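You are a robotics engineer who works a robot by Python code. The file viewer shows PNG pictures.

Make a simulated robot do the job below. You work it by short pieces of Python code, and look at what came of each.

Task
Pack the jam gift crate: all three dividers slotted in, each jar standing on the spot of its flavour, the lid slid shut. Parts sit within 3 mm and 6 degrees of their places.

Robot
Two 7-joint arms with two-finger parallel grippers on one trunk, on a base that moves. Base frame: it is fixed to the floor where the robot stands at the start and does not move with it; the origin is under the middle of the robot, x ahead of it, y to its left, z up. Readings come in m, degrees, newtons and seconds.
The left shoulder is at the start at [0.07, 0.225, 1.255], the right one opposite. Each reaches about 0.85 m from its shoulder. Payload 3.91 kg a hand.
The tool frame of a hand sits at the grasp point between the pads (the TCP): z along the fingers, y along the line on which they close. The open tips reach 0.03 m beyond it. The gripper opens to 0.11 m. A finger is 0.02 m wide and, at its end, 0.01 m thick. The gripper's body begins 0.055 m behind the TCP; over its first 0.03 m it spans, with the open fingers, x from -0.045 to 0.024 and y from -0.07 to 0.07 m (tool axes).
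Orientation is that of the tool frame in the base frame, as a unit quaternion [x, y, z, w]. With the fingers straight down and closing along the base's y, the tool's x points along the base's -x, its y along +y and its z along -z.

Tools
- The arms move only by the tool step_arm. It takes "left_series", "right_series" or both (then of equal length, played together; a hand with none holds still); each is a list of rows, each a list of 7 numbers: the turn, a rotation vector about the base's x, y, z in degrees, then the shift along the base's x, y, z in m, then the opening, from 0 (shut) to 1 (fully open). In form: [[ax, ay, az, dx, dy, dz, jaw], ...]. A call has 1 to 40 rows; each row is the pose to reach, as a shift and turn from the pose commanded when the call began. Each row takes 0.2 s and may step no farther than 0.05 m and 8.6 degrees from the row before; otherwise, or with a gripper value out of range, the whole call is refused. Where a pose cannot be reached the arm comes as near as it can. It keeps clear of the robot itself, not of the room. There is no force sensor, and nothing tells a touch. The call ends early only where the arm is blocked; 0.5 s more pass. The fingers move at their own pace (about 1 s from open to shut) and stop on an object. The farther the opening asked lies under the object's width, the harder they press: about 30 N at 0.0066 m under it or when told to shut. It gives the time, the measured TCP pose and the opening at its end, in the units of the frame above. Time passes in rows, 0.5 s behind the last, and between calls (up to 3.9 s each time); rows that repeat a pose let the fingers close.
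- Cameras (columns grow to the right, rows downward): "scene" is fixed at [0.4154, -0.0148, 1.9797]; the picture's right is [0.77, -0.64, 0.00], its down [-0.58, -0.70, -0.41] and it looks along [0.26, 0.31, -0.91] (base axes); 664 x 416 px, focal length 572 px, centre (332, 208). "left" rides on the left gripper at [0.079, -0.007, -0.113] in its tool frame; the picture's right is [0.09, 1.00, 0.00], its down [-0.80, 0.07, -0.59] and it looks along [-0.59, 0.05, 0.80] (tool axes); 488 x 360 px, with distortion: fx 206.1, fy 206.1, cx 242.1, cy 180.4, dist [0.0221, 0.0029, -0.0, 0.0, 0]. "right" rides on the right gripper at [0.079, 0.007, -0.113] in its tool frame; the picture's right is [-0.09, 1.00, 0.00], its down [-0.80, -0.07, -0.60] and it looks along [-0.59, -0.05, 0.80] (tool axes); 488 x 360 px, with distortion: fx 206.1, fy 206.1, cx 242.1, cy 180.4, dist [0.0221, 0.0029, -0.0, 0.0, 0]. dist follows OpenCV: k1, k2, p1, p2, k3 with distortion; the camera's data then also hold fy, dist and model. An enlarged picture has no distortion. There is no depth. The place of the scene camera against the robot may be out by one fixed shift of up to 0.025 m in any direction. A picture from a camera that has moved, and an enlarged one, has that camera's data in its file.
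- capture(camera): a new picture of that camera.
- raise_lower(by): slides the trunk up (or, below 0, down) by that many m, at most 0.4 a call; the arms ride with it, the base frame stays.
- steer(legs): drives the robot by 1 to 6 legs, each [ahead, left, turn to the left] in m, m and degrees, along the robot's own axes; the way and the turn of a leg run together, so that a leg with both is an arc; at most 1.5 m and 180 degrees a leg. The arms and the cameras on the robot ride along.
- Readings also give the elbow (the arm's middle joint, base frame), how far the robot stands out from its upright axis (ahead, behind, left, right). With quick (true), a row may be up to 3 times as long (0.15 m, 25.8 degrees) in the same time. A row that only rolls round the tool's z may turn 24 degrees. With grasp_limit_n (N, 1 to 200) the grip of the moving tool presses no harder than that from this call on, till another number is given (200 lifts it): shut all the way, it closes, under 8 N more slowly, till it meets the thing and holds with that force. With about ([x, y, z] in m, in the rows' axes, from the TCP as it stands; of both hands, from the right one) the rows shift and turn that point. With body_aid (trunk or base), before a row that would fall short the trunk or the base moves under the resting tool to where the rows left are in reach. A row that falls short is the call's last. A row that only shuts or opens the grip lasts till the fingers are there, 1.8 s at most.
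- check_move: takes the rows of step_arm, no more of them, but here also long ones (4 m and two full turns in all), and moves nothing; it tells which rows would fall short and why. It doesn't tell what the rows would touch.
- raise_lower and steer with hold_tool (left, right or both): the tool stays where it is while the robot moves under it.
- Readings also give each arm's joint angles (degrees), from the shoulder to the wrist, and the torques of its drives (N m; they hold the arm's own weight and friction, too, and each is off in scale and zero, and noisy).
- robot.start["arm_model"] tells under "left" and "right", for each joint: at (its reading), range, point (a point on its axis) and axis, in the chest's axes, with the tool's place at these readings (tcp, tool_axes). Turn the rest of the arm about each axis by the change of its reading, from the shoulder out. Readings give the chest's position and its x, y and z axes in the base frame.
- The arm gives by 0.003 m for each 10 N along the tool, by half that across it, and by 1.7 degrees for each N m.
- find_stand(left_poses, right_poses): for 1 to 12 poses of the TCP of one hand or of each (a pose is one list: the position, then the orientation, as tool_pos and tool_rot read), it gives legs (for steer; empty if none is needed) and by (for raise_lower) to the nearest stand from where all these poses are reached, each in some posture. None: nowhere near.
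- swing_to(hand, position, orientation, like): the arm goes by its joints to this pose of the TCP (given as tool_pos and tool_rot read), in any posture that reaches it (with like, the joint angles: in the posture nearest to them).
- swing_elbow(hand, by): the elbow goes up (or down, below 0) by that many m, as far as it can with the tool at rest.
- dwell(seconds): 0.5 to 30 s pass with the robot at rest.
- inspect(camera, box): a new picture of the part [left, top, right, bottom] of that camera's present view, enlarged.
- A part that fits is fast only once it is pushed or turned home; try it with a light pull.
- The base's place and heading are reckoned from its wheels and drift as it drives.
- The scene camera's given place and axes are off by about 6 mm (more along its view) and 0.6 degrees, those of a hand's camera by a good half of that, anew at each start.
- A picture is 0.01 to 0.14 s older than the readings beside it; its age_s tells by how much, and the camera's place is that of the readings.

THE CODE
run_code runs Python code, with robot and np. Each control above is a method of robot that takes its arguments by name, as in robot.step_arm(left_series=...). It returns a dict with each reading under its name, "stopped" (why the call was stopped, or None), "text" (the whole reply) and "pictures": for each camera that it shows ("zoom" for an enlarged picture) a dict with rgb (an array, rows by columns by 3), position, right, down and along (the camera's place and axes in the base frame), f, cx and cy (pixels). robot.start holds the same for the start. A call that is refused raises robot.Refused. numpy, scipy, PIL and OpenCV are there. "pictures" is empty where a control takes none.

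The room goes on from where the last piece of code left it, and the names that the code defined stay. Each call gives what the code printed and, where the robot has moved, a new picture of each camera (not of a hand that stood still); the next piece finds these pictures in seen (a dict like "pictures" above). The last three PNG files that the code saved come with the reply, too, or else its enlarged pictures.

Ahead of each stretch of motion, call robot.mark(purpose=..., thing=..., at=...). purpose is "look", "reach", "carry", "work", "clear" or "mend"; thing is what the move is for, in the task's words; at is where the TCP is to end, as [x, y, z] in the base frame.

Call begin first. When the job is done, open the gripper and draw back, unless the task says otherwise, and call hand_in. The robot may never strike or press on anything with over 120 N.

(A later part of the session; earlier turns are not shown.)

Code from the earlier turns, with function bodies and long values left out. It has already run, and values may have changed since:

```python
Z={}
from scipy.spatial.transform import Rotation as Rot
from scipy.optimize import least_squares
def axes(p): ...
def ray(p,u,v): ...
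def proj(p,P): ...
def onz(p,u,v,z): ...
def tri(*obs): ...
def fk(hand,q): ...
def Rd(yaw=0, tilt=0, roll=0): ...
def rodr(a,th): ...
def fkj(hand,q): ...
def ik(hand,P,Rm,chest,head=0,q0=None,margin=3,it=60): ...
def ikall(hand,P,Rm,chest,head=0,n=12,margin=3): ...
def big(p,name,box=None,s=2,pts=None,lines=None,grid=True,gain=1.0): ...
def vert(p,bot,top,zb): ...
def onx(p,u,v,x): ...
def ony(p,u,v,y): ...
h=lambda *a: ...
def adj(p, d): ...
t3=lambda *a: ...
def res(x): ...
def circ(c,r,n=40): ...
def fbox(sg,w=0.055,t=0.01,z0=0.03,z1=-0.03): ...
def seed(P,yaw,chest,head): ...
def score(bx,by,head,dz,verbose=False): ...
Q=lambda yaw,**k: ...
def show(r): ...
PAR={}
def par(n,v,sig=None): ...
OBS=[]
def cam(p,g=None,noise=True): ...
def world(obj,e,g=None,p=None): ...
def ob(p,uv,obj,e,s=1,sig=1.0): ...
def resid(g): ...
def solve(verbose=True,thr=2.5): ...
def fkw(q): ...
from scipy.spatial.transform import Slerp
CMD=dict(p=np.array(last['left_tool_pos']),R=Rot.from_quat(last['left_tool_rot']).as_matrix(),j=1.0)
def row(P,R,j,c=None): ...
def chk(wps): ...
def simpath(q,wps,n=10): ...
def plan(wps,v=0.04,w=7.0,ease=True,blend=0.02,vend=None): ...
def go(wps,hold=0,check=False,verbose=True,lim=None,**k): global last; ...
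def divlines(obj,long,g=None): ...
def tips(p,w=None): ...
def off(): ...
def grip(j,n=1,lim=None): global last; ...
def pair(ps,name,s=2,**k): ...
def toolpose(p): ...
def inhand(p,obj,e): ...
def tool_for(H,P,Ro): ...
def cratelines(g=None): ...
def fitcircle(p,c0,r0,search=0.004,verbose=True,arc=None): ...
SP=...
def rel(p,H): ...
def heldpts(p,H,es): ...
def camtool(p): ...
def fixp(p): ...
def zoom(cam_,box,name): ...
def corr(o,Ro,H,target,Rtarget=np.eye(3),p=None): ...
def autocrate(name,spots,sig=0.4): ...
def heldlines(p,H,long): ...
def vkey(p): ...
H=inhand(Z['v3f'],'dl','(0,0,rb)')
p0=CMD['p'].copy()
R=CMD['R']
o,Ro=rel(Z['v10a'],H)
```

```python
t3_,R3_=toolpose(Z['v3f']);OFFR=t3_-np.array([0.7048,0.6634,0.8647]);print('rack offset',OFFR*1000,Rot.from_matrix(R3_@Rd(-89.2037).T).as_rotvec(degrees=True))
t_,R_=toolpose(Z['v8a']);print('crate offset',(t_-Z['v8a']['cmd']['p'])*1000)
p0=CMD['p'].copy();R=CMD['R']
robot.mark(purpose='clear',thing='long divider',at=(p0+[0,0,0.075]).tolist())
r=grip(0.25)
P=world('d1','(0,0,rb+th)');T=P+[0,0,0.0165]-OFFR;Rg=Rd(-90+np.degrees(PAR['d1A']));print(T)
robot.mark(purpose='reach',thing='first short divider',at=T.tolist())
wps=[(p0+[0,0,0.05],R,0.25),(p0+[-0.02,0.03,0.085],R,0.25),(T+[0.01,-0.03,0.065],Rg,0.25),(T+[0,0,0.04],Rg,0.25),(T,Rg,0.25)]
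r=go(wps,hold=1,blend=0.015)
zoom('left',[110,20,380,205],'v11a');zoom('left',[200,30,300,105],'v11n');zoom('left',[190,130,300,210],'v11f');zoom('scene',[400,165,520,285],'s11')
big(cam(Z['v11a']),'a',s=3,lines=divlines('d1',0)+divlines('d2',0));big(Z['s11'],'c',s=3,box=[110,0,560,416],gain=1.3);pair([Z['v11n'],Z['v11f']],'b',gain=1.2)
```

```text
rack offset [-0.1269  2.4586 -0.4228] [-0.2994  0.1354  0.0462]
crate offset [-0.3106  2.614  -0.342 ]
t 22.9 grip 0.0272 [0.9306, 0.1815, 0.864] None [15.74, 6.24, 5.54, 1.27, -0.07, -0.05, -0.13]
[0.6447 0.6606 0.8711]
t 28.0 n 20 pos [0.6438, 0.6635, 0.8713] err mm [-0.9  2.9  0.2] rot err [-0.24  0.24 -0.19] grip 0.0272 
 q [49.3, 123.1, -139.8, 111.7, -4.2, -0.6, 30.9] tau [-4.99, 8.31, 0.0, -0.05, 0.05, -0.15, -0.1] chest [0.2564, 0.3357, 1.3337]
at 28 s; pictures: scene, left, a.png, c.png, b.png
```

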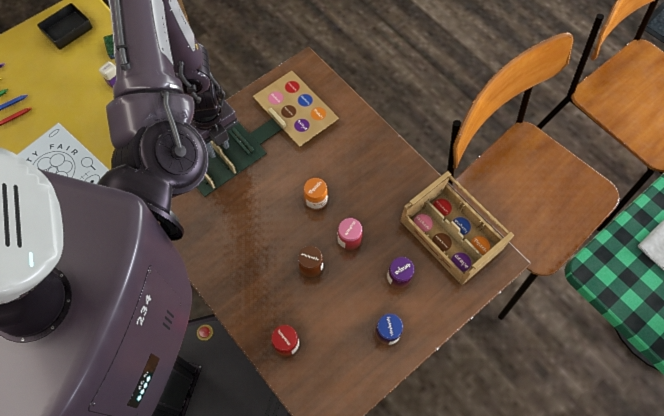

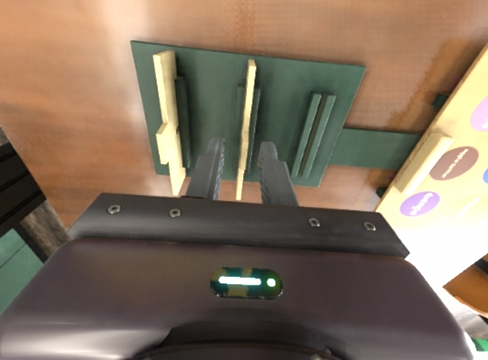

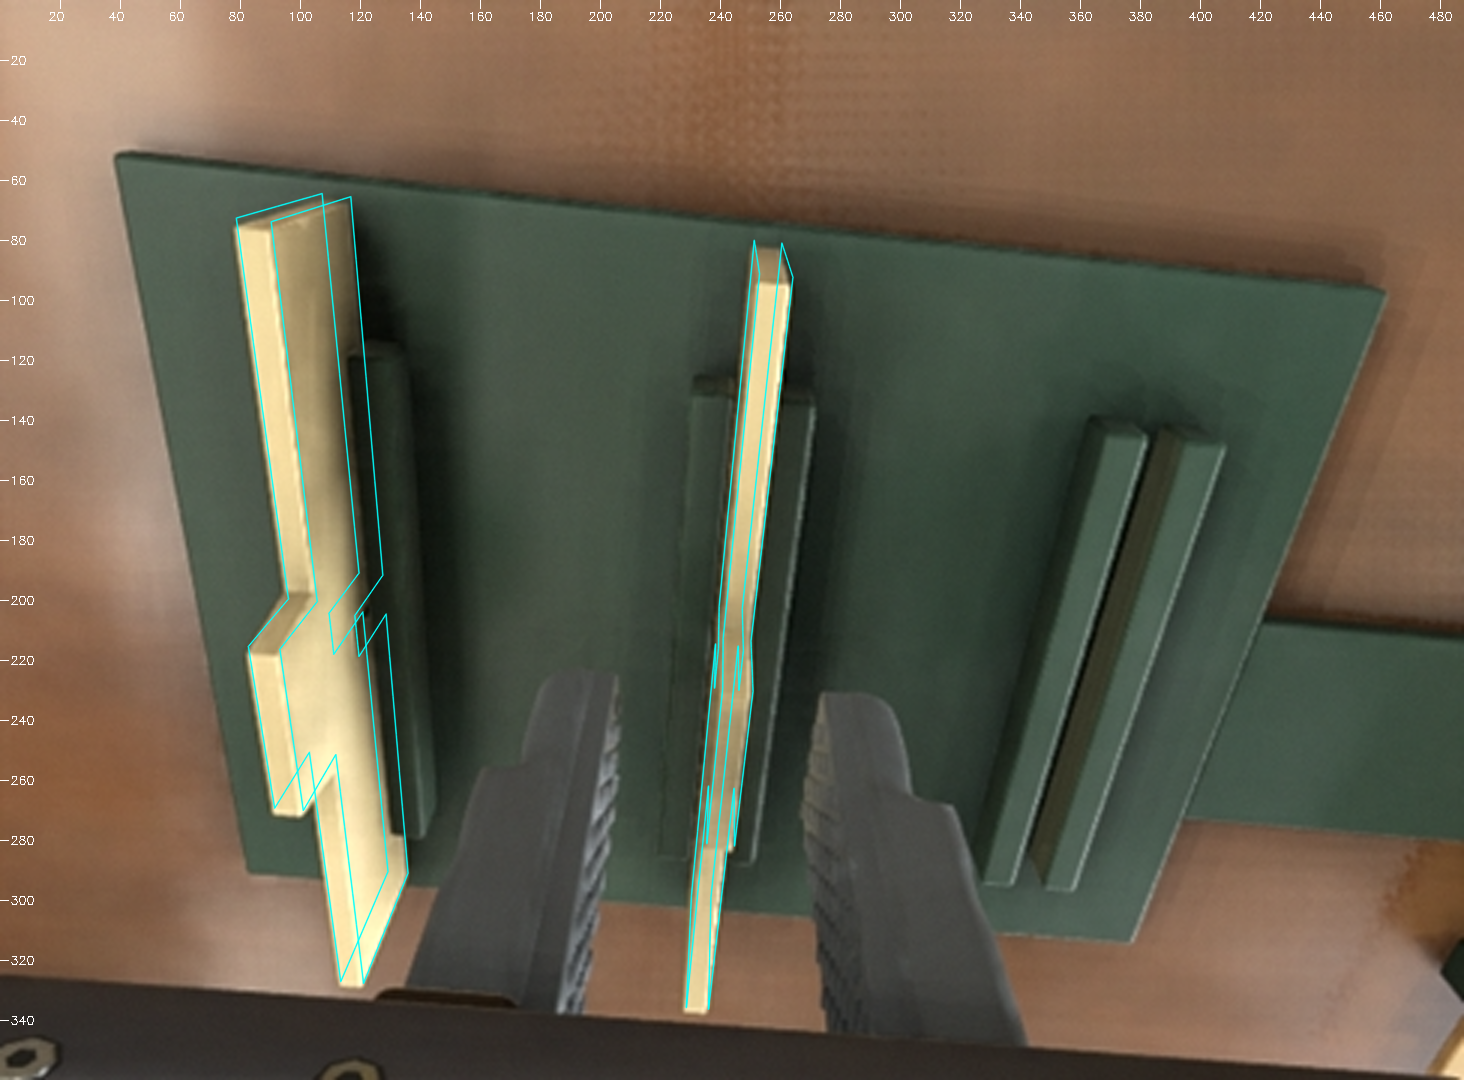

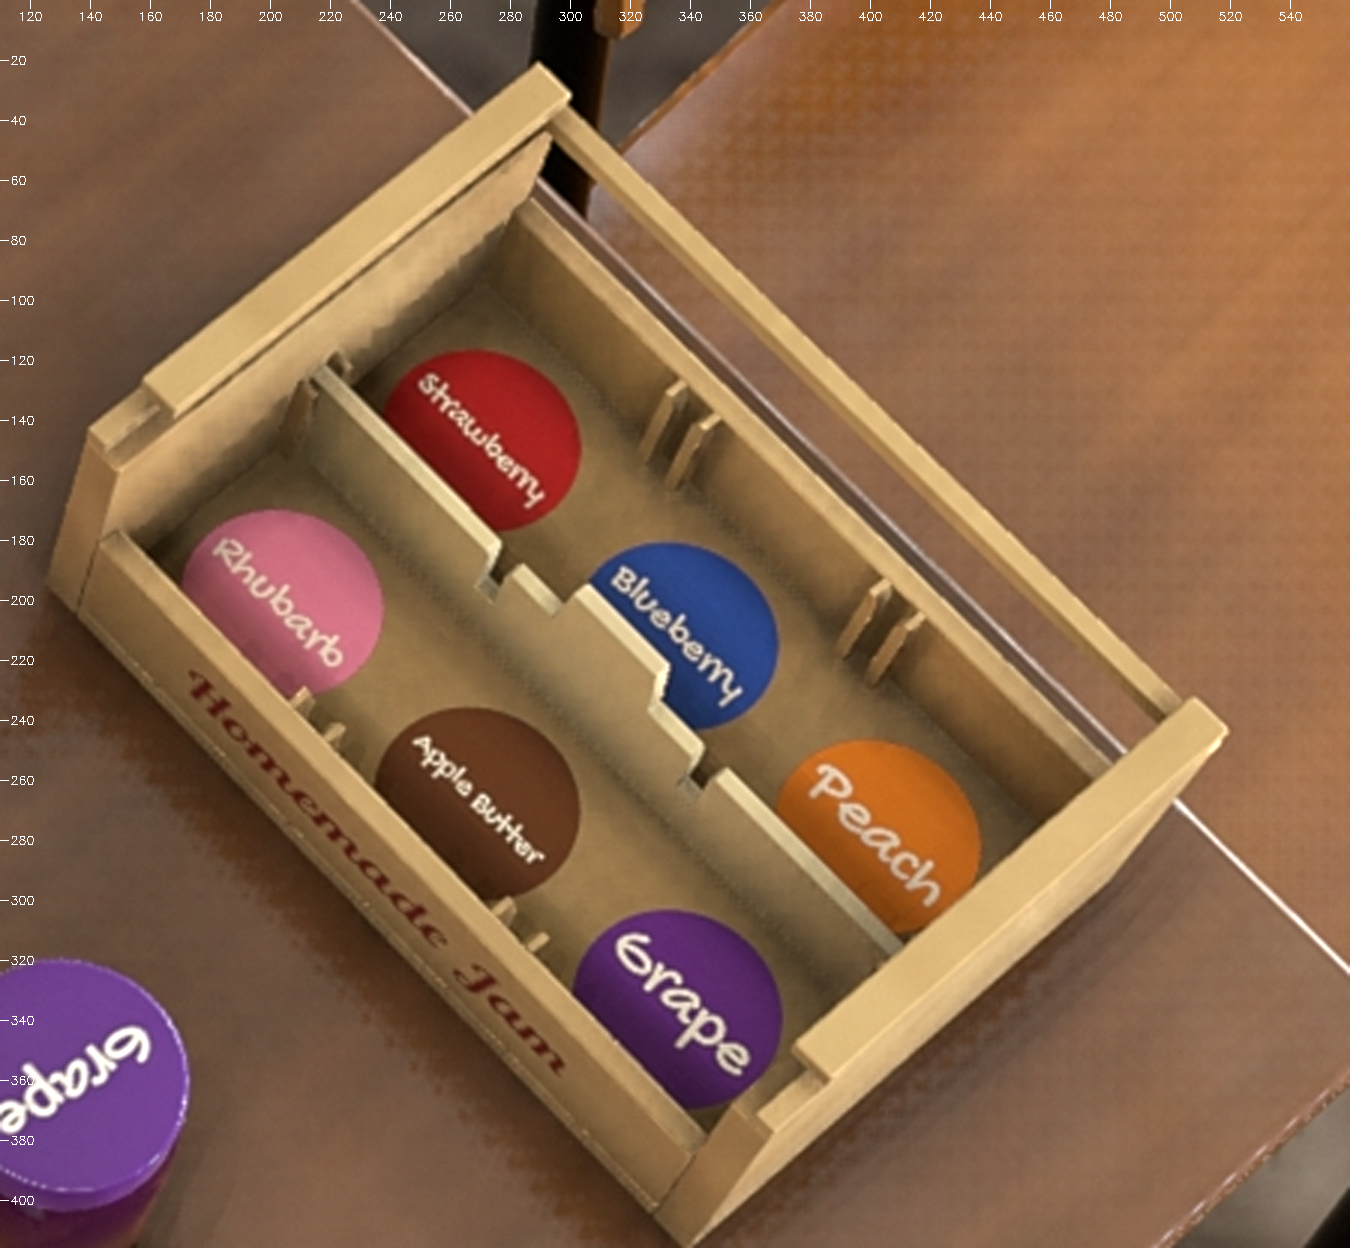

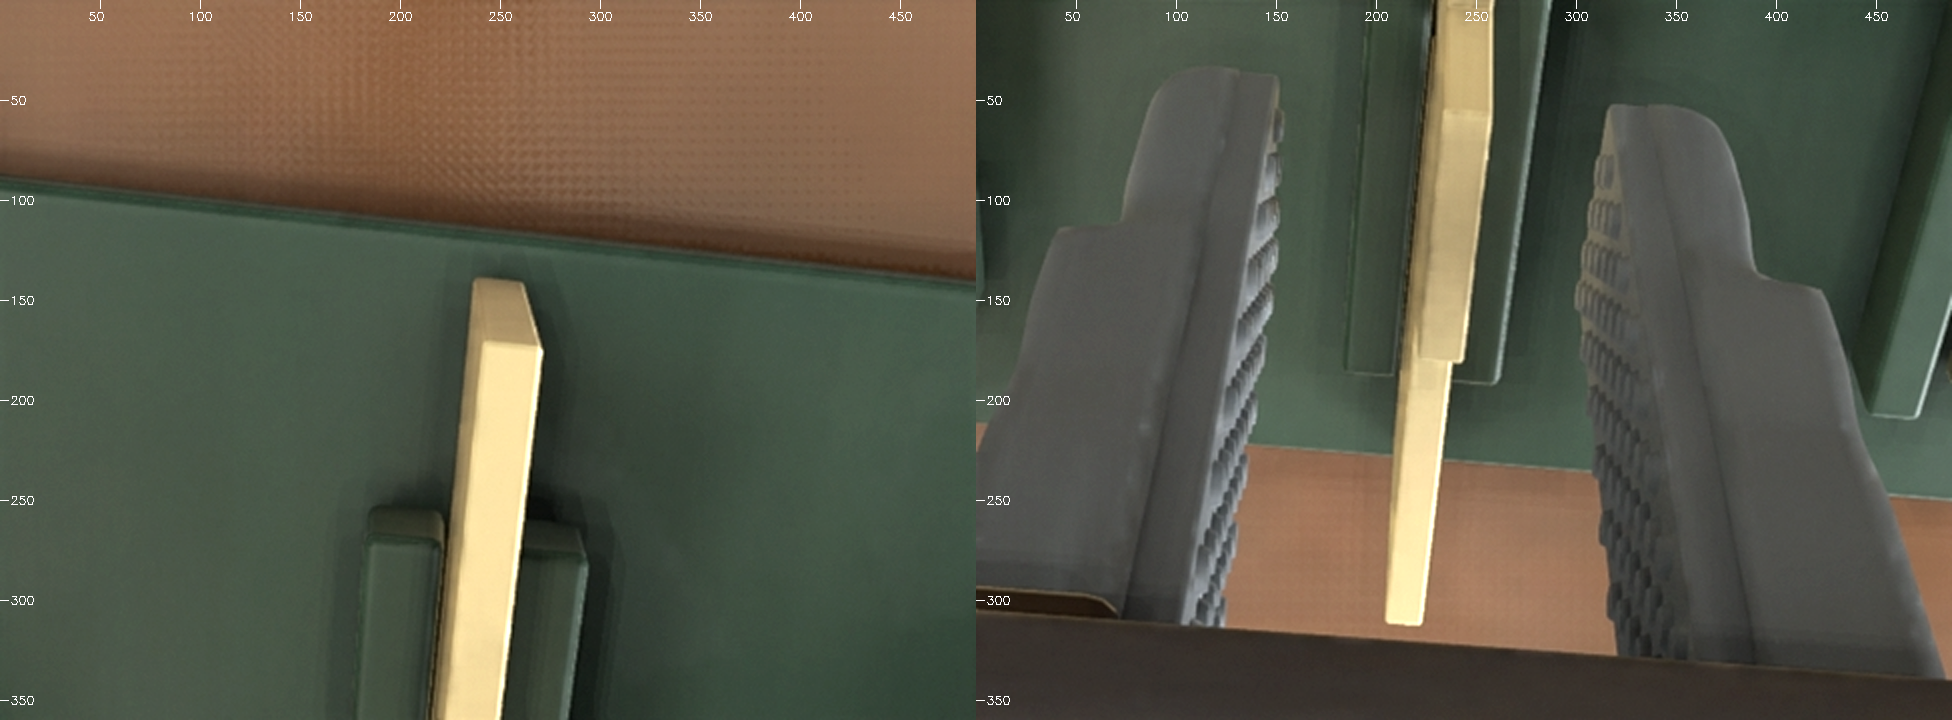

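```python
for uv,e in [((484,341),'(-dt,Ls,rb+dh)'),((544,347),'(dt,Ls,rb+dh)'),((473,277),'(-dt,Ls,rb)'),((524,281),'(dt,Ls,rb)')]: ob('v11n',uv,'d1',e,2,1.2)
for uv,e in [((1443,109),'(-dt,tb,rb+th)'),((1492,113),'(dt,tb,rb+th)'),((1419,359),'(-dt,-tb,rb+th)'),((1464,363),'(dt,-tb,rb+th)'),((1386,623),'(-dt,-Ls,rb+dh)'),((1422,626),'(dt,-Ls,rb+dh)')]: ob('v11f',(uv[0]-976,uv[1]),'d1',e,2,1.2)
for uv,e in [((235,226),'(-dt,Ls,rb+dh)'),((270,230),'(dt,Ls,rb+dh)'),((247,652),'(-dt,tb,rb+th)'),((279,655),'(dt,tb,rb+th)'),((274,814),'(-dt,-tb,rb+th)'),((303,817),'(dt,-tb,rb+th)'),((340,986),'(-dt,-Ls,rb+dh)'),((363,987),'(dt,-Ls,rb+dh)')]: ob('v11a',uv,'d2',e,3,0.6)
solve(False)
H=inhand(Z['v11f'],'d1','(0,0,rb)');print(H)
r=grip(0.0)
Rc=rodr([0,0,1],PAR['cA']);R90=rodr([0,0,1],np.pi/2)
Hn=(np.array([H[0][0],0,H[0][2]]),H[1])
OFFC=np.array([-0.0003,0.0022,-0.0003])
T,R=tool_for(Hn,world('c','(0,-pit/2,hf)'),Rc@R90);T=T-OFFC;print(T,Rot.from_matrix(R@Rd(0).T).as_rotvec(degrees=True))
p0=CMD['p'].copy();Rg=CMD['R'];Rm=Slerp([0,1],Rot.from_matrix([Rg,R]))
wps=[(p0+[0,0,0.03],Rg,0),(p0+[0.015,-0.02,0.098],Rm(0.05).as_matrix(),0),(T+[-0.01,0.025,0.098],R,0),(T+[0,0,0.088],R,0)]
go(wps,check=True)
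robot.mark(purpose='carry',thing='first short divider',at=T.tolist())
r=go(wps,hold=1)
zoom('left',[100,10,390,205],'v12a');zoom('left',[200,30,300,105],'v12n');zoom('left',[190,130,300,210],'v12f');zoom('scene',[400,165,520,285],'s12')
big(cam(Z['v12a']),'a',s=3,lines=cratelines(),gain=1.2);big(Z['s12'],'c',s=3,box=[110,0,560,416],gain=1.3);pair([Z['v12n'],Z['v12f']],'b',gain=1.2)
```

```text
(array([0.0019, 0.0017, 0.0676]), array([[ 0.0008,  1.    , -0.0035],
       [ 1.    , -0.0008, -0.0037],
       [-0.0037, -0.0035, -1.    ]]))
t 28.7 grip 0.0029 [0.6441, 0.663, 0.873] None [-5.47, 7.94, -0.07, 0.79, -0.27, 0.11, -0.08]
[0.9319 0.1462 0.8735] [-0.213  -0.2039  0.6802]
19 every row is in reach
t 33.2 n 20 pos [0.9328, 0.1472, 0.9613] err mm [ 0.9  1.  -0.2] rot err [ 0.22 -0.37  0.01] grip 0.0029 
 q [69.7, 52.5, -75.2, 56.6, -81.4, -9.7, 147.3] tau [16.65, 3.45, 6.57, 1.45, -0.1, -0.1, -0.1] chest [0.257, 0.3323, 1.3345]
at 33 s; pictures: scene, left, a.png, c.png, b.png
```

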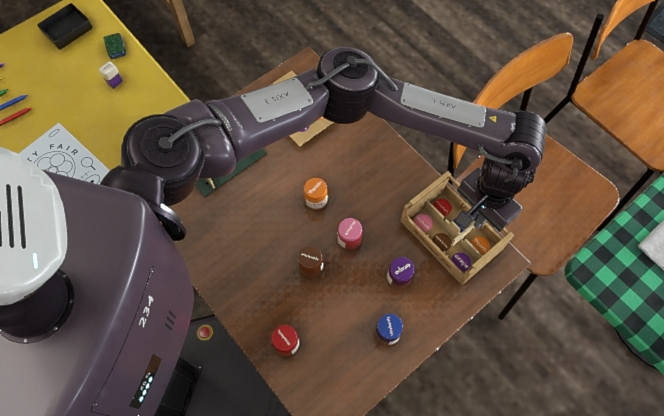

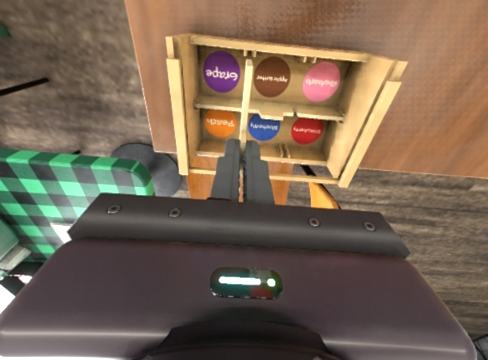

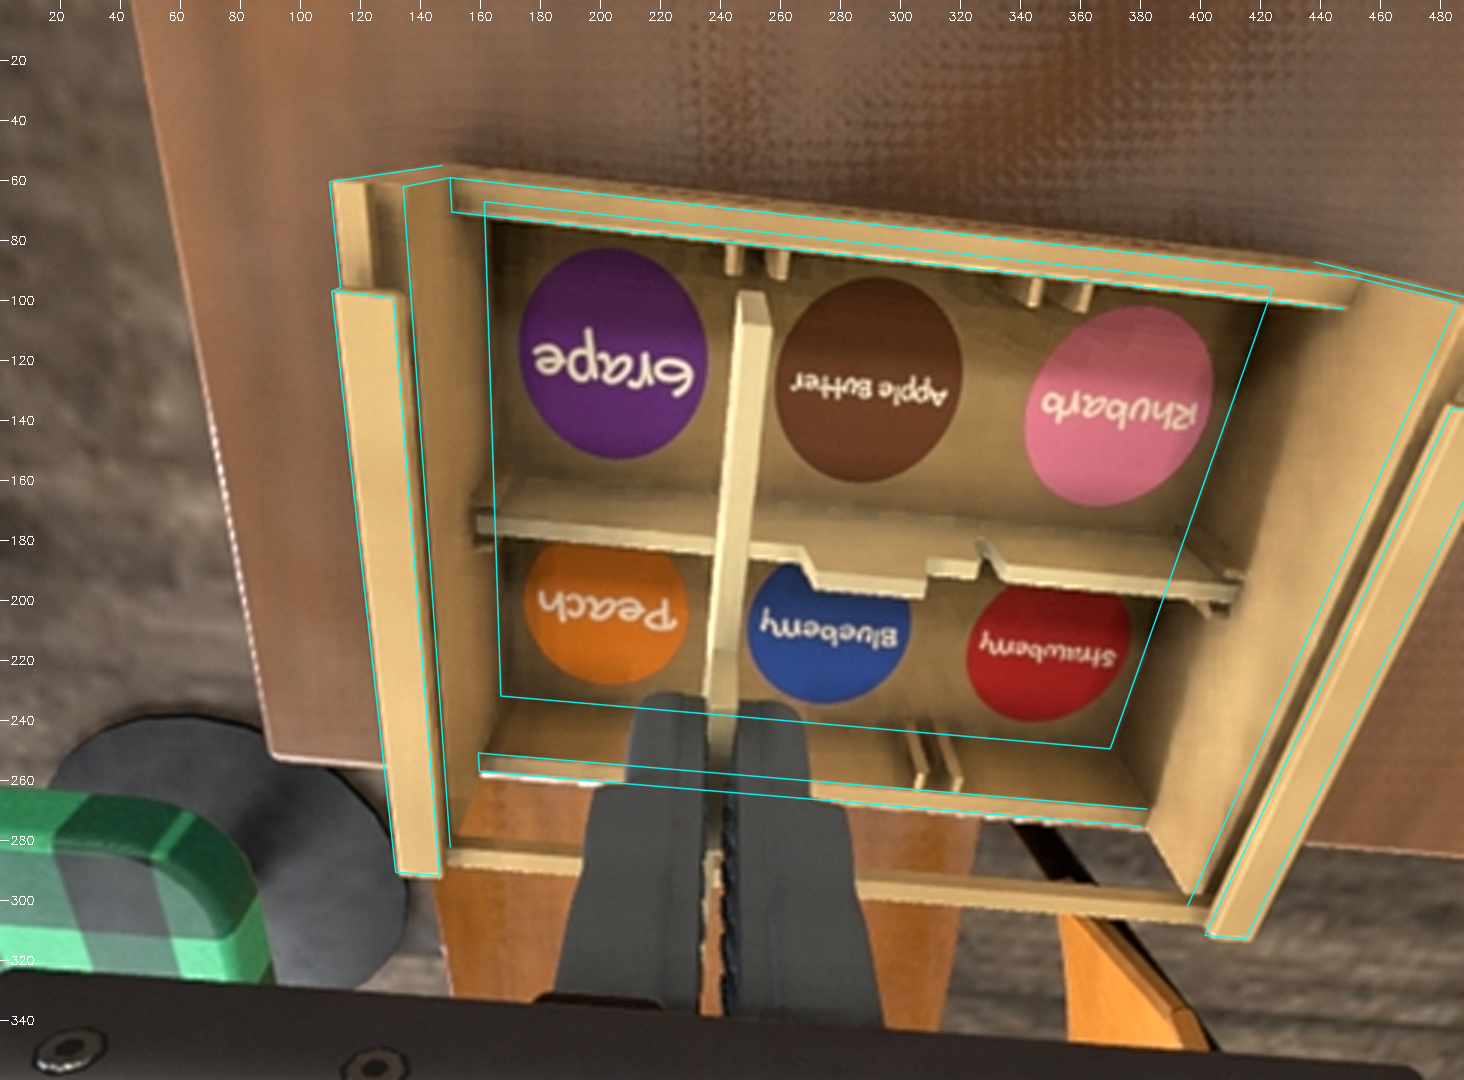

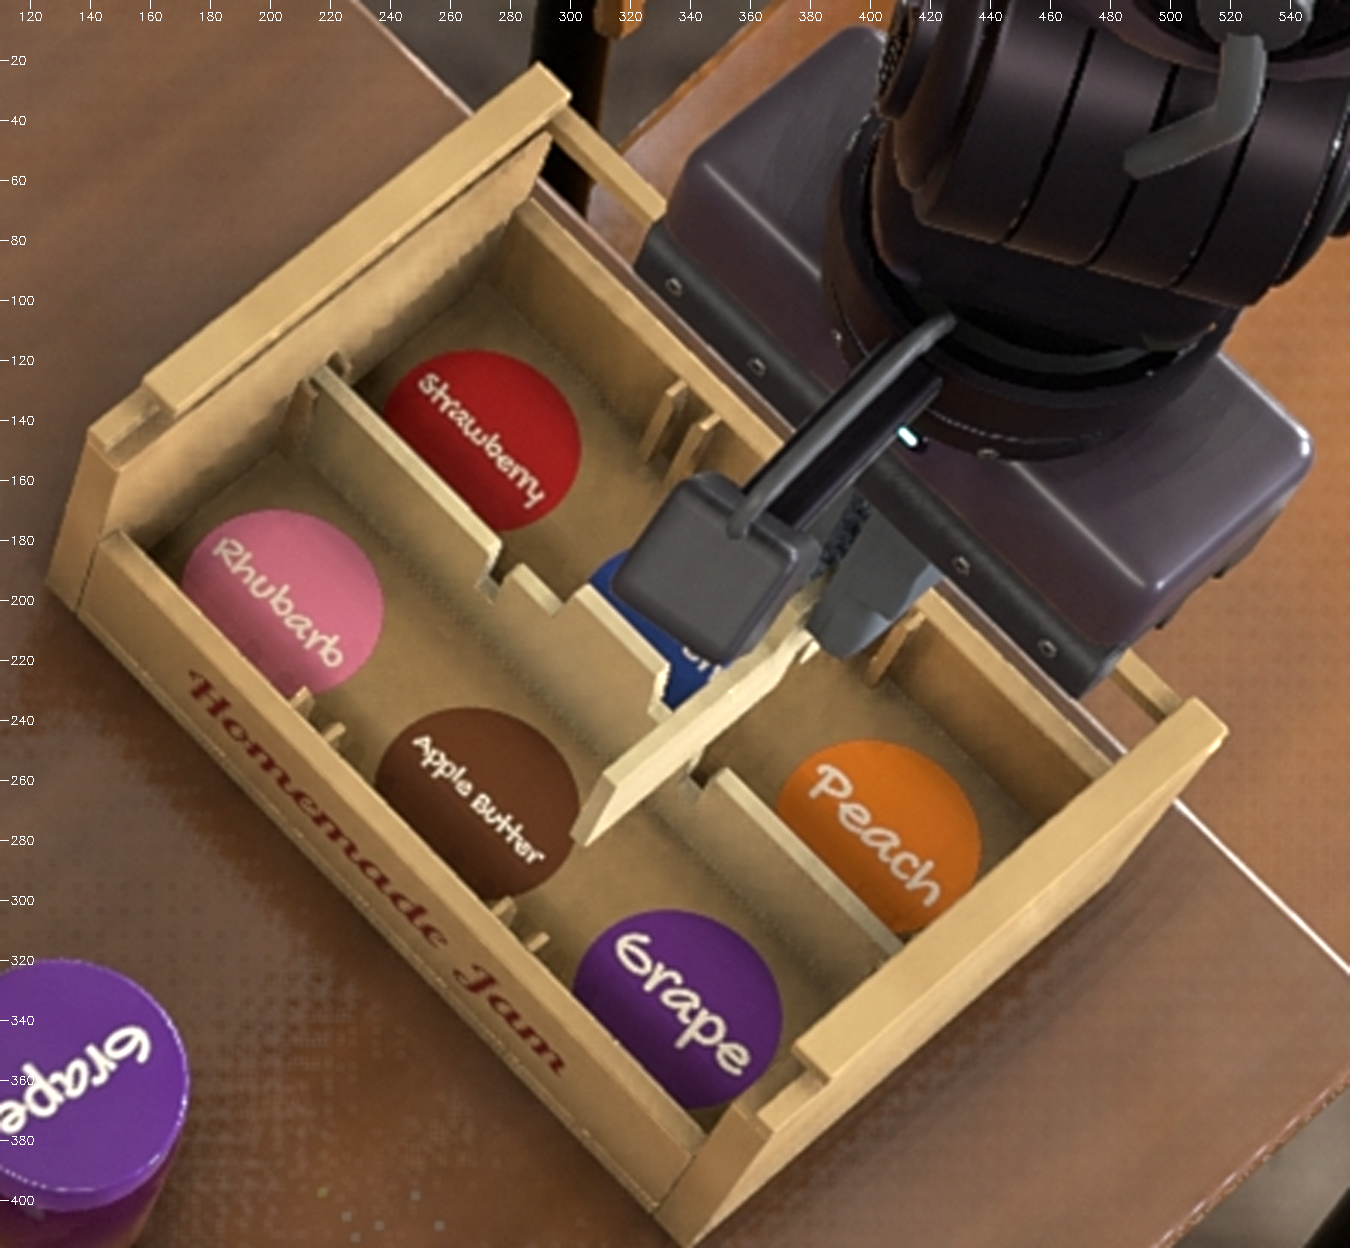

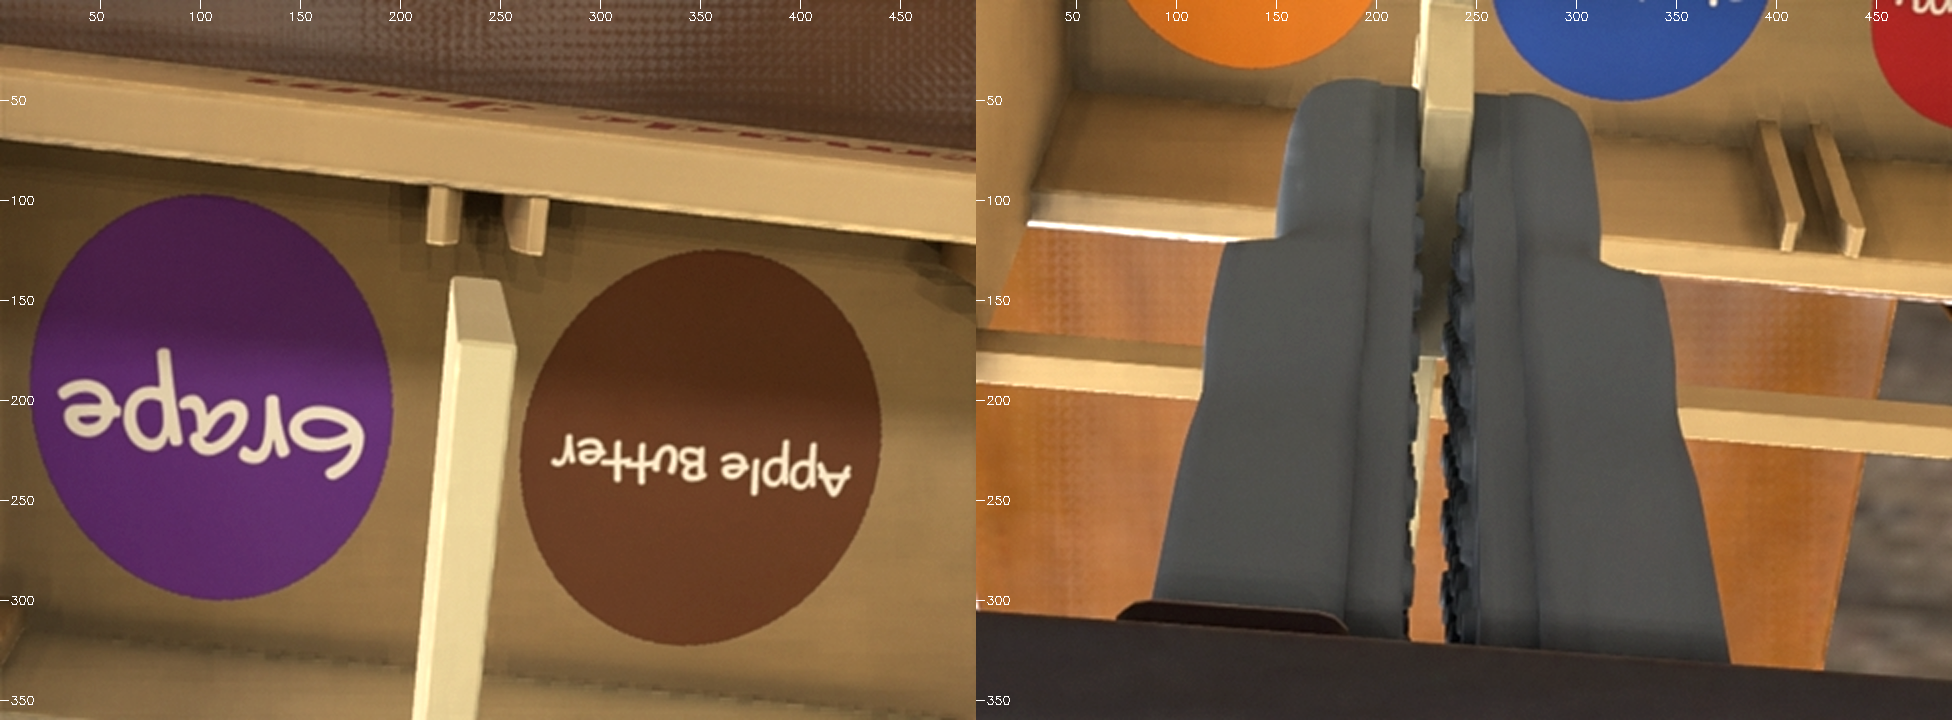

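```python
def fitheld(H0,items,sig=(0.001,0.001,0.001,0.01,0.01,0.01)):
    def mk(x): return H0[0]+x[:3],Rot.from_rotvec(x[3:]).as_matrix()@H0[1]
    def f(x):
        Hh=mk(x);r=[]
        for n,uv,e in items:
            p=Z[n];c=cam(p,noise=False);R=Rot.from_quat(p['tq']).as_matrix();P=p['tp']+R@(Hh[0]+Hh[1]@np.array(eval(e,{},PAR)))
            r+=list(proj(c,P)[0]-np.array(uv)/2)
        return np.r_[r,x/np.array(sig)]
    s=least_squares(f,np.zeros(6),x_scale=sig);print('held change mm',s.x[:3]*1000,'deg',np.degrees(s.x[3:]),'res',s.fun[:-6].round(1));return mk(s.x)
Hs=fitheld(Hn,[('v12n',(459,339),'(-dt,Ls,dh)'),('v12n',(518,345),'(dt,Ls,dh)'),('v12n',(451,276),'(-dt,Ls,0)'),('v12n',(501,280),'(dt,Ls,0)'),('v12f',(1424-976,107),'(-dt,tb,th)'),('v12f',(1473-976,111),'(dt,tb,th)')])
autocrate('v12a',('rhub','apple','grape','straw','blue','peach'))
for uv,e in [((331,181),'(-W,-L,hg)'),((335,289),'(-W+sb,-L,ht)'),((401,294),'(-W+sb,-L+tw,ht)'),((397,874),'(W,-L,ht)'),((442,878),'(W,-L+tw,ht)'),((1206,937),'(W,L-tw,ht)'),((1250,941),'(W,L,ht)'),((1361,279),'(-W,L-tw,hw)')]: ob('v12a',uv,'c',e,3,0.8)
for uv,e in [((426,244),'(-W+tf+rp,-pit/2-ro,rh)'),((545,257),'(-W+tf+rp,-pit/2+ro,rh)')]: ob('v12n',uv,'c',e,2,1.2)
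solve()
def relS(n,Hs):
    o,Ro=rel(Z[n],Hs);print('held in crate mm',o*1000,Rot.from_matrix(Ro@R90.T).as_rotvec(degrees=True));return o,Ro
o,Ro=relS('v12a',Hs)
def incrate(P): return (rodr([0,0,1],PAR['cA']).T@(np.array(P)-world('c','(0,0,0)')))*1000
c=cam(Z['v12f']);xw=world('c','(W,0,0)')[0]
print('rail top back',incrate(onx(c,(1080-976)/2,391/2,xw)),'rail top front at that z');zr=onx(c,(1080-976)/2,391/2,xw)[2];print(incrate(onz(c,(1080-976)/2,361/2,zr)))
c=cam(Z['v12a']);zz=PAR['z0']+PAR['hf']+PAR['dh']
print('notch',[incrate(onz(c,u/3,v/3,zz)).round(1) for u,v in [(977,579),(1001,582)]])
big(cam(Z['s12']),'c',s=4,box=[260,120,480,340],gain=1.3,lines=heldlines(Z['v12a'],Hs,0))
```

```text
held change mm [-0.078  -0.1429  0.4403] deg [0.3013 0.087  0.1077] res [-0.3 -0.2 -0.  -0.1  0.3 -0.3  0.   0.4  0.1  0.1  0.1  0.2]
circle [0.8987 0.2389 0.8056] r 21.87 inl 88 / 89
circle [0.8995 0.1788 0.8056] r 22.04 inl 88 / 88
circle [0.9003 0.1188 0.8056] r 21.99 inl 90 / 90
circle [0.9589 0.2397 0.8056] r 21.82 inl 66 / 79
circle [0.9596 0.1796 0.8056] r 21.92 inl 65 / 79
circle [0.9603 0.1196 0.8056] r 21.76 inl 72 / 87
rms 0.64 [(1, 'c', '(-W,-L,hg)', [1.6, -2.5]), (53, 'c', '(-W+sb,-L+tw,ht)', [-1.2, 2.6]), (137, 'd2', '(dt,-nw,rb+nd)', [0.6, 3.4]), (139, 'l', '(-lW,-lL,lz)', [-2.6, -0.2]), (141, 'l', '(h0,hy,lz+hz)', [-2.6, 1.1])]
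W=63.5(0.1) L=97.4(0.2) tw=9.7(0.1) hw=38.7(0.5) hl=74.4(0.6) hg=80.9(0.5) ht=85.7(0.5) gd=5.2(0.2) sb=14.2(0.1) hf=5.3(0.5) tf=5.4(0.2) pit=59.8(0.1) z0=800.5(0.9) cX=929.5(0.4) cY=178.2(0.5) cA=12.6(1.3) m0=-2.0(0.3) m3=5.5(1.1) s0=8.8(2.2) s3=1.5(1.4) m1=0.8(0.2) m4=5.1(1.1) s1=0.1(1.9) s4=-6.4(1.7) m2=-2.8(0.6) m5=-3.7(1.3) s2=6.1(1.6) s5=6.9(1.3) fw=9.8(0.1) fz=30.0(0.3) fo=0.3(0.2) jh=64.0(0.9) strawX=500.1(0.8) strawY=217.9(0.9) blueX=674.2(0.8) blueY=104.7(0.8) peachX=749.2(0.9) peachY=434.9(1.0) rhubX=746.5(0.9) rhubY=312.6(0.9) appleX=641.8(0.9) appleY=316.9(1.0) grapeX=772.7(0.6) grapeY=178.5(0.6) Ll=86.9(0.2) Ls=56.9(0.1) dt=2.0(0.0) rb=4.4(0.9) dh=33.6(0.2) th=49.6(0.2) tb=11.9(0.0) nw=3.4(0.1) nd=17.4(0.4) dlX=704.3(0.4) dlY=663.6(0.5) dlA=14.2(1.6) d1X=644.5(0.4) d1Y=662.9(0.5) d1A=14.6(1.7) d2X=584.7(0.5) d2Y=662.1(0.5) d2A=13.7(1.8) lX=861.5(0.5) lY=656.2(0.5) lA=16.4(1.9) lW=60.7(0.2) lL=91.7(0.2) lz=17.4(0.9) lt=3.6(0.9) h0=-60.1(0.3) h1=-51.6(0.3) hy=29.3(0.2) hz=13.5(0.5) fb=0.6(0.2) ro=6.0(0.1) ri=4.0(0.2) rp=5.3(0.1) rh=39.1(0.6)
held in crate mm [  0.7321 -32.1808  94.0161] [-0.2503 -0.2063 -0.0469]
rail top back [ 62.5989 -72.9615  82.2633] rail top front at that z
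[ 57.9064 -72.8495  82.2633]
notch [array([ 1.8, 27.2, 38.9]), array([ 2. , 32.8, 38.9])]
at 33 s; pictures: c.png
```

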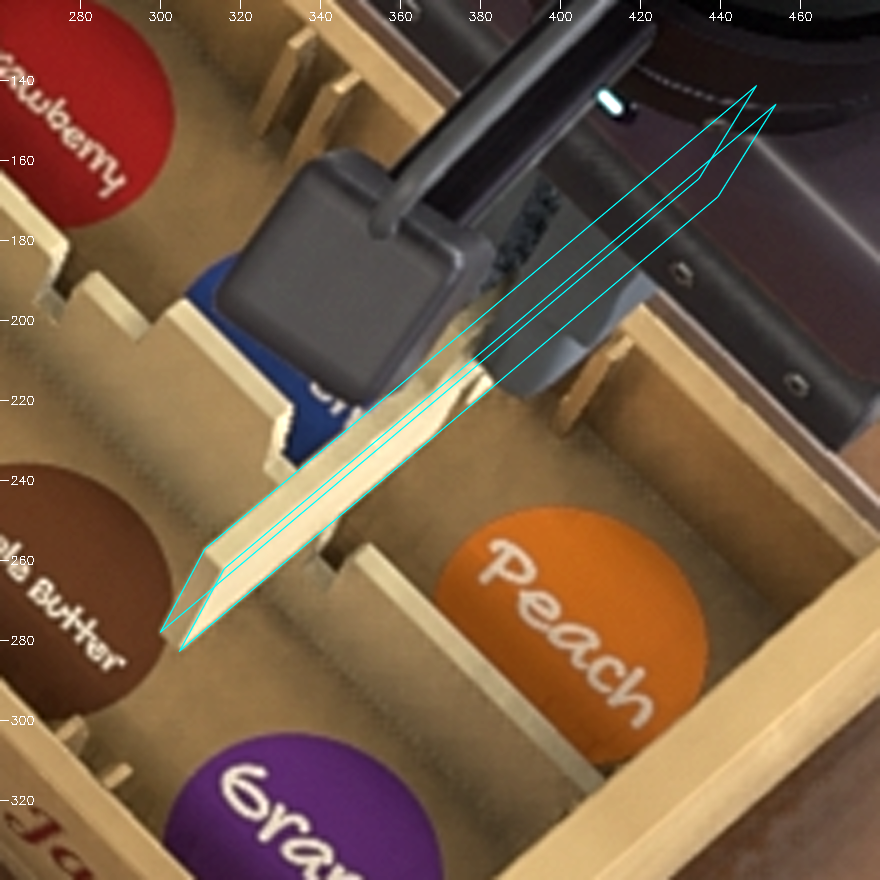

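```python
wps=[corr(o,Ro,Hs,t,R90)+(0,) for t in ([-0.002,-0.0299,0.087],[-0.002,-0.0299,0.060],[-0.0003,-0.0299,0.043])]
r=go(wps,v=0.01,blend=0.003)
def look_short(k,spots=('rhub','apple','grape','straw','blue','peach')):
    zoom('left',[90,10,420,205],'v%da'%k);zoom('left',[200,30,300,105],'v%dn'%k);zoom('left',[190,130,300,210],'v%df'%k);zoom('scene',[400,165,520,285],'s%d'%k)
    autocrate('v%da'%k,spots);solve(False);o,Ro=relS('v%da'%k,Hs)
    pair([cam(Z['v%dn'%k]),cam(Z['v%df'%k])],'b',gain=1.2,lines=heldlines(Z['v%da'%k],Hs,0));big(cam(Z['s%d'%k]),'c',s=3,box=[110,0,560,416],gain=1.3,lines=cratelines()[:2])
    return o,Ro
o,Ro=look_short(13)
```

```text
t 35.7 n 8 pos [0.9306, 0.1523, 0.911] err mm [-0.5  4.1  0.5] rot err [ 0.31 -0.12 -0.15] grip 0.0029 
 q [64.9, 49.6, -76.1, 51.3, -75.6, -9.1, 144.1] tau [16.8, 5.29, 5.77, 1.67, -0.12, -0.02, -0.12] chest [0.257, 0.3319, 1.3345]
circle [0.9012 0.2386 0.8059] r 21.84 inl 88 / 90
circle [0.9019 0.1787 0.8059] r 21.95 inl 80 / 89
circle [0.9026 0.1189 0.8059] r 21.9 inl 88 / 89
circle [0.9613 0.2393 0.8059] r 21.67 inl 61 / 73
circle [0.9593 0.1814 0.8059] r 22.55 inl 24 / 59
circle [0.9627 0.1198 0.8059] r 21.6 inl 48 / 70
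held in crate mm [ -1.2698 -27.6499  42.2476] [ 0.1982  0.2385 -0.1792]
at 36 s; pictures: scene, left, b.png, c.png
```

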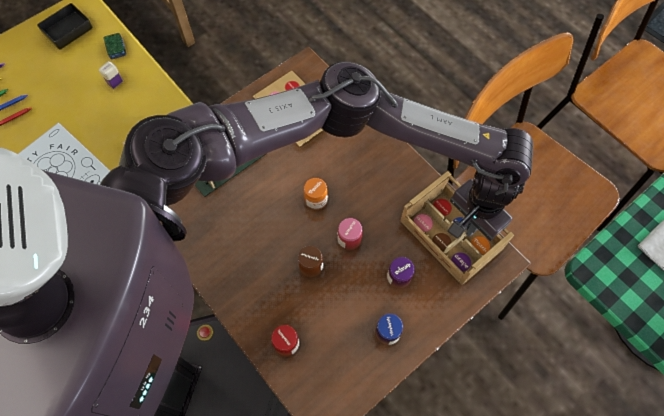

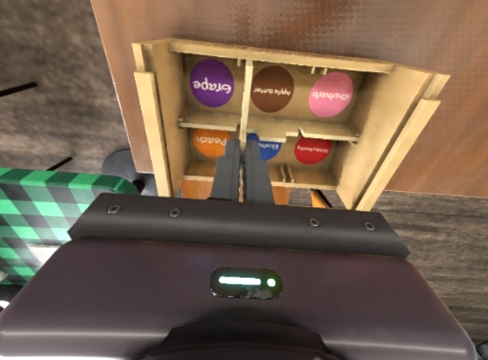

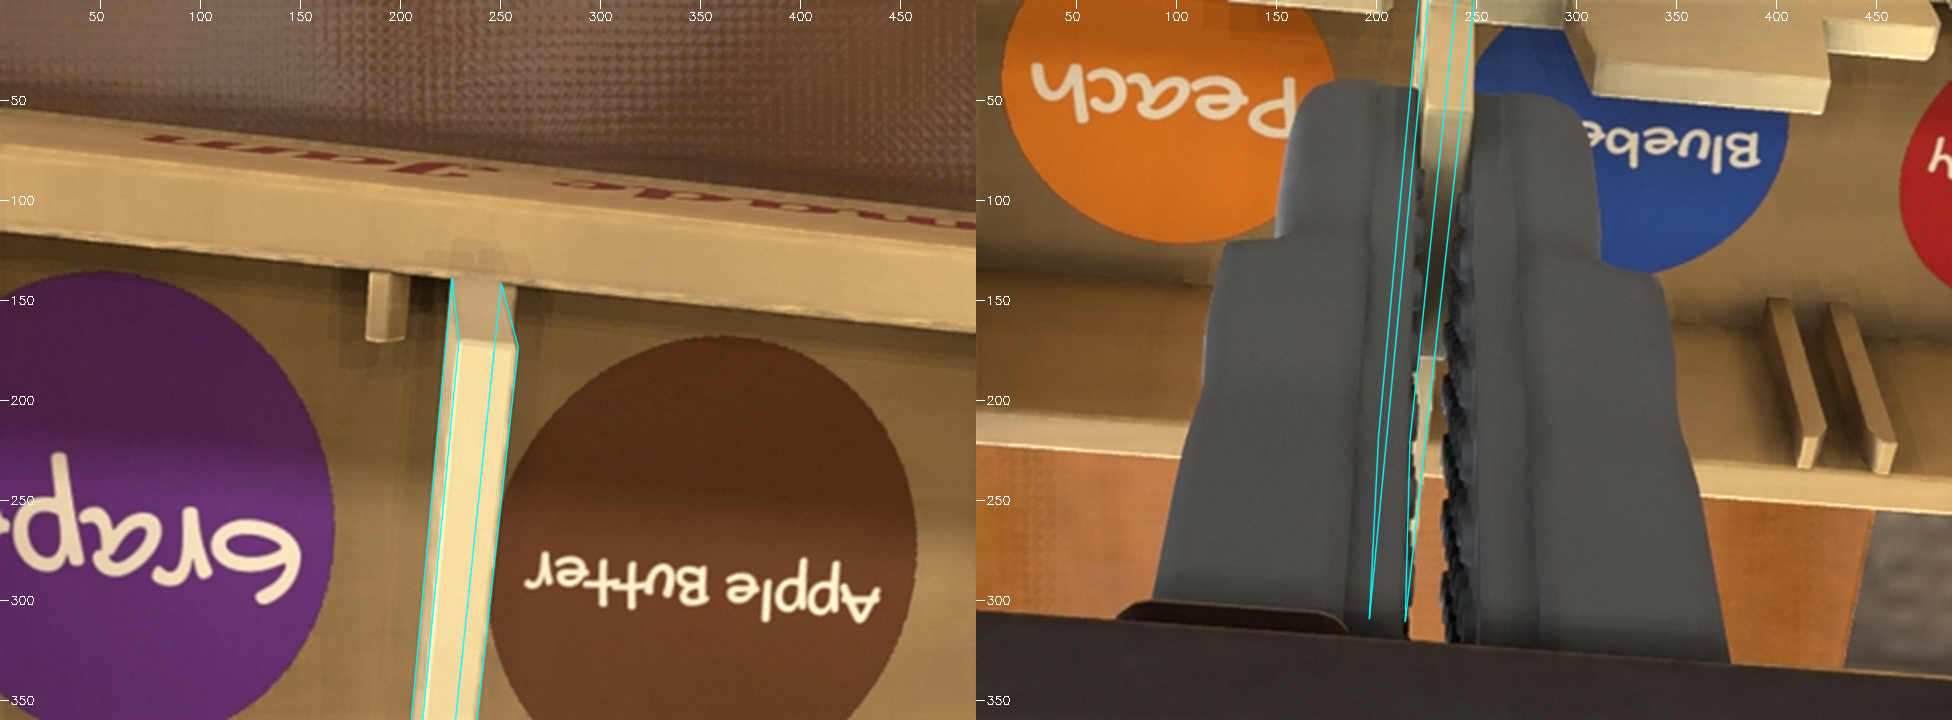

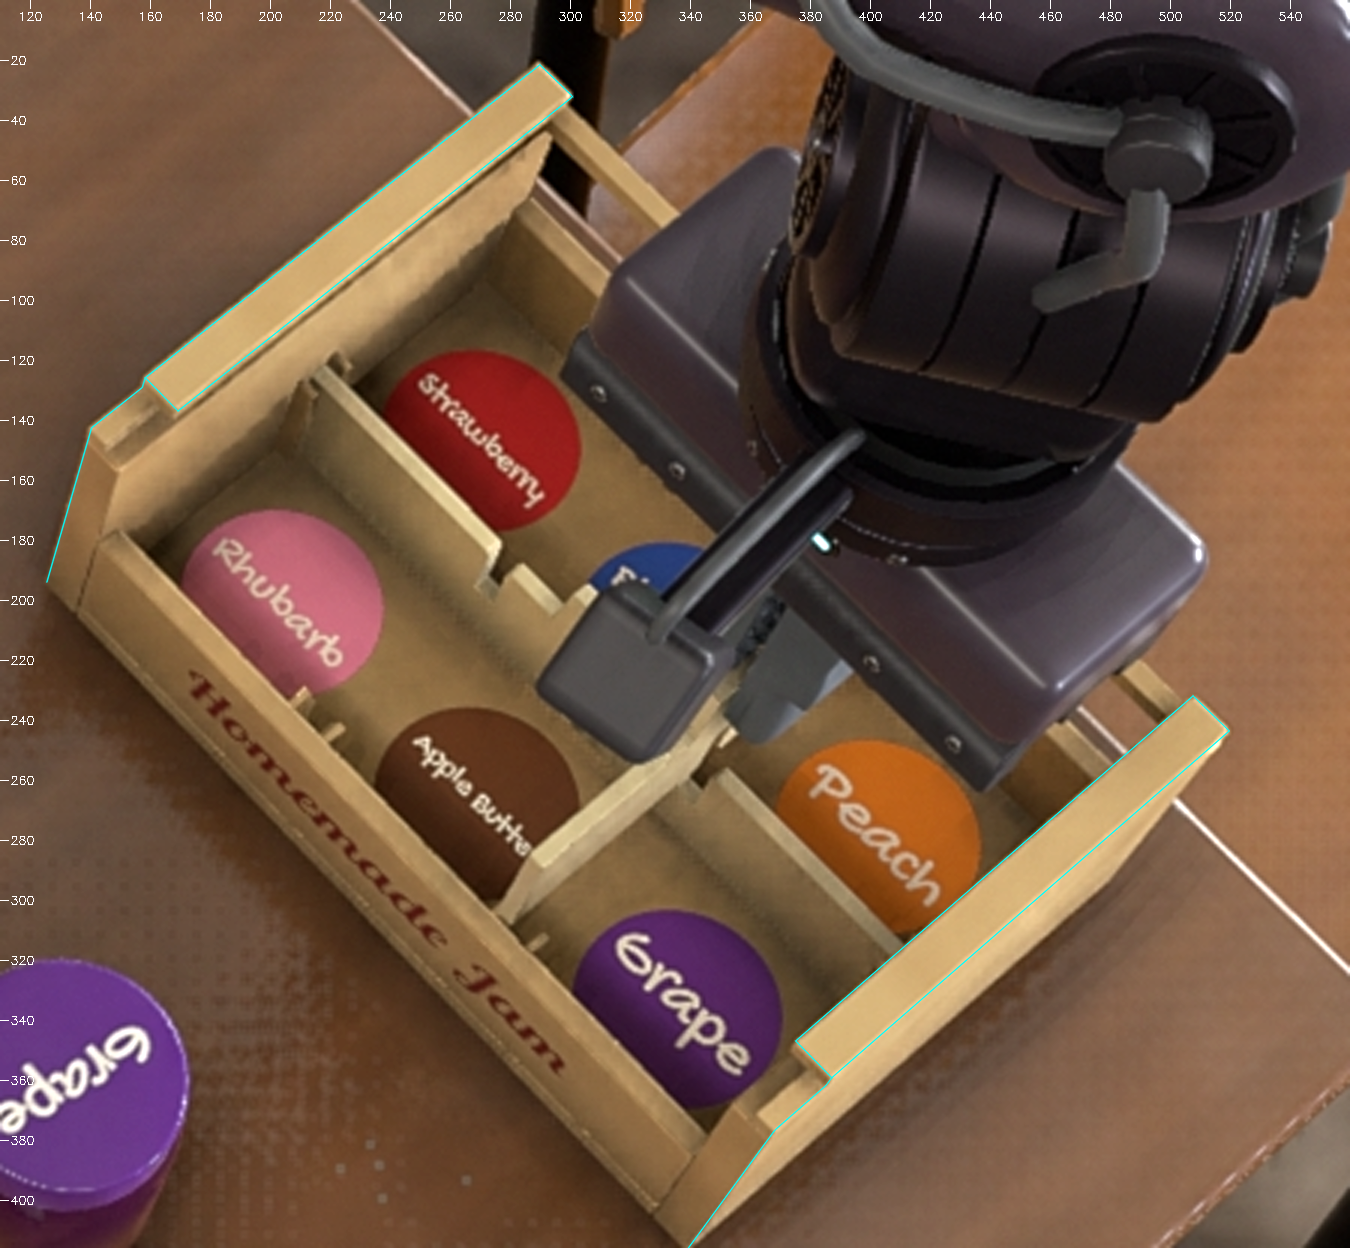

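```python
OBS[:]=[q for q in OBS if not(q[0] is Z['v13a'] and q[3].co_filename==SP['blue'])]
def autocrate(name,spots,sig=0.4):
    p=Z[name];k=vkey(p);good=[]
    for rep in range(2):
        ds=[]
        for n in spots:
            c0=world('c',SP[n])+(0 if rep==0 else d)
            try: uv,c_,r_=fitcircle(name,c0,0.0218,search=0.004 if rep==0 else 0.0015,verbose=False)
            except Exception as e: continue
            if abs(r_-0.0218)<0.0005: ds.append(c_-world('c',SP[n]));good+= [(n,uv)] if rep else []
        d=np.median(ds,axis=0)
    print('spots',[(n,(x*1000).round(1)[:2].tolist()) for (n,_),x in zip(good,ds)])
    for n,uv in good: ob(name,uv,'c',SP[n],1,sig)
solve(False);o,Ro=relS('v13a',Hs)
T,R=corr(o,Ro,Hs,[0,-0.0301,0.0402],R90)
r=go([(CMD['p']+Rc@(np.array([0,-0.0301,0.0402])-o),CMD['R'],0)],v=0.002,blend=0,ease=False)
o,Ro=look_short(14,('rhub','apple','grape','straw','peach'))
```

```text
held in crate mm [ -1.2806 -27.5548  42.051 ] [ 0.1973  0.2452 -0.1653]
t 36.3 n 2 pos [0.9321, 0.1489, 0.9089] err mm [-0.3  3.2  0.3] rot err [ 0.31 -0.12 -0.15] grip 0.0029 
 q [65.2, 48.6, -76.3, 49.7, -75.5, -9.0, 143.4] tau [17.07, 4.75, 5.74, 1.52, -0.05, -0.14, -0.09] chest [0.2571, 0.3318, 1.3345]
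spots [('rhub', [0.8, -0.5]), ('apple', [0.8, -0.4]), ('grape', [0.8, -0.2]), ('straw', [0.8, -0.4]), ('peach', [1.1, -0.1])]
held in crate mm [  0.2739 -30.1934  40.8236] [ 0.1292  0.1973 -0.131 ]
at 36 s; pictures: scene, b.png, c.png
```

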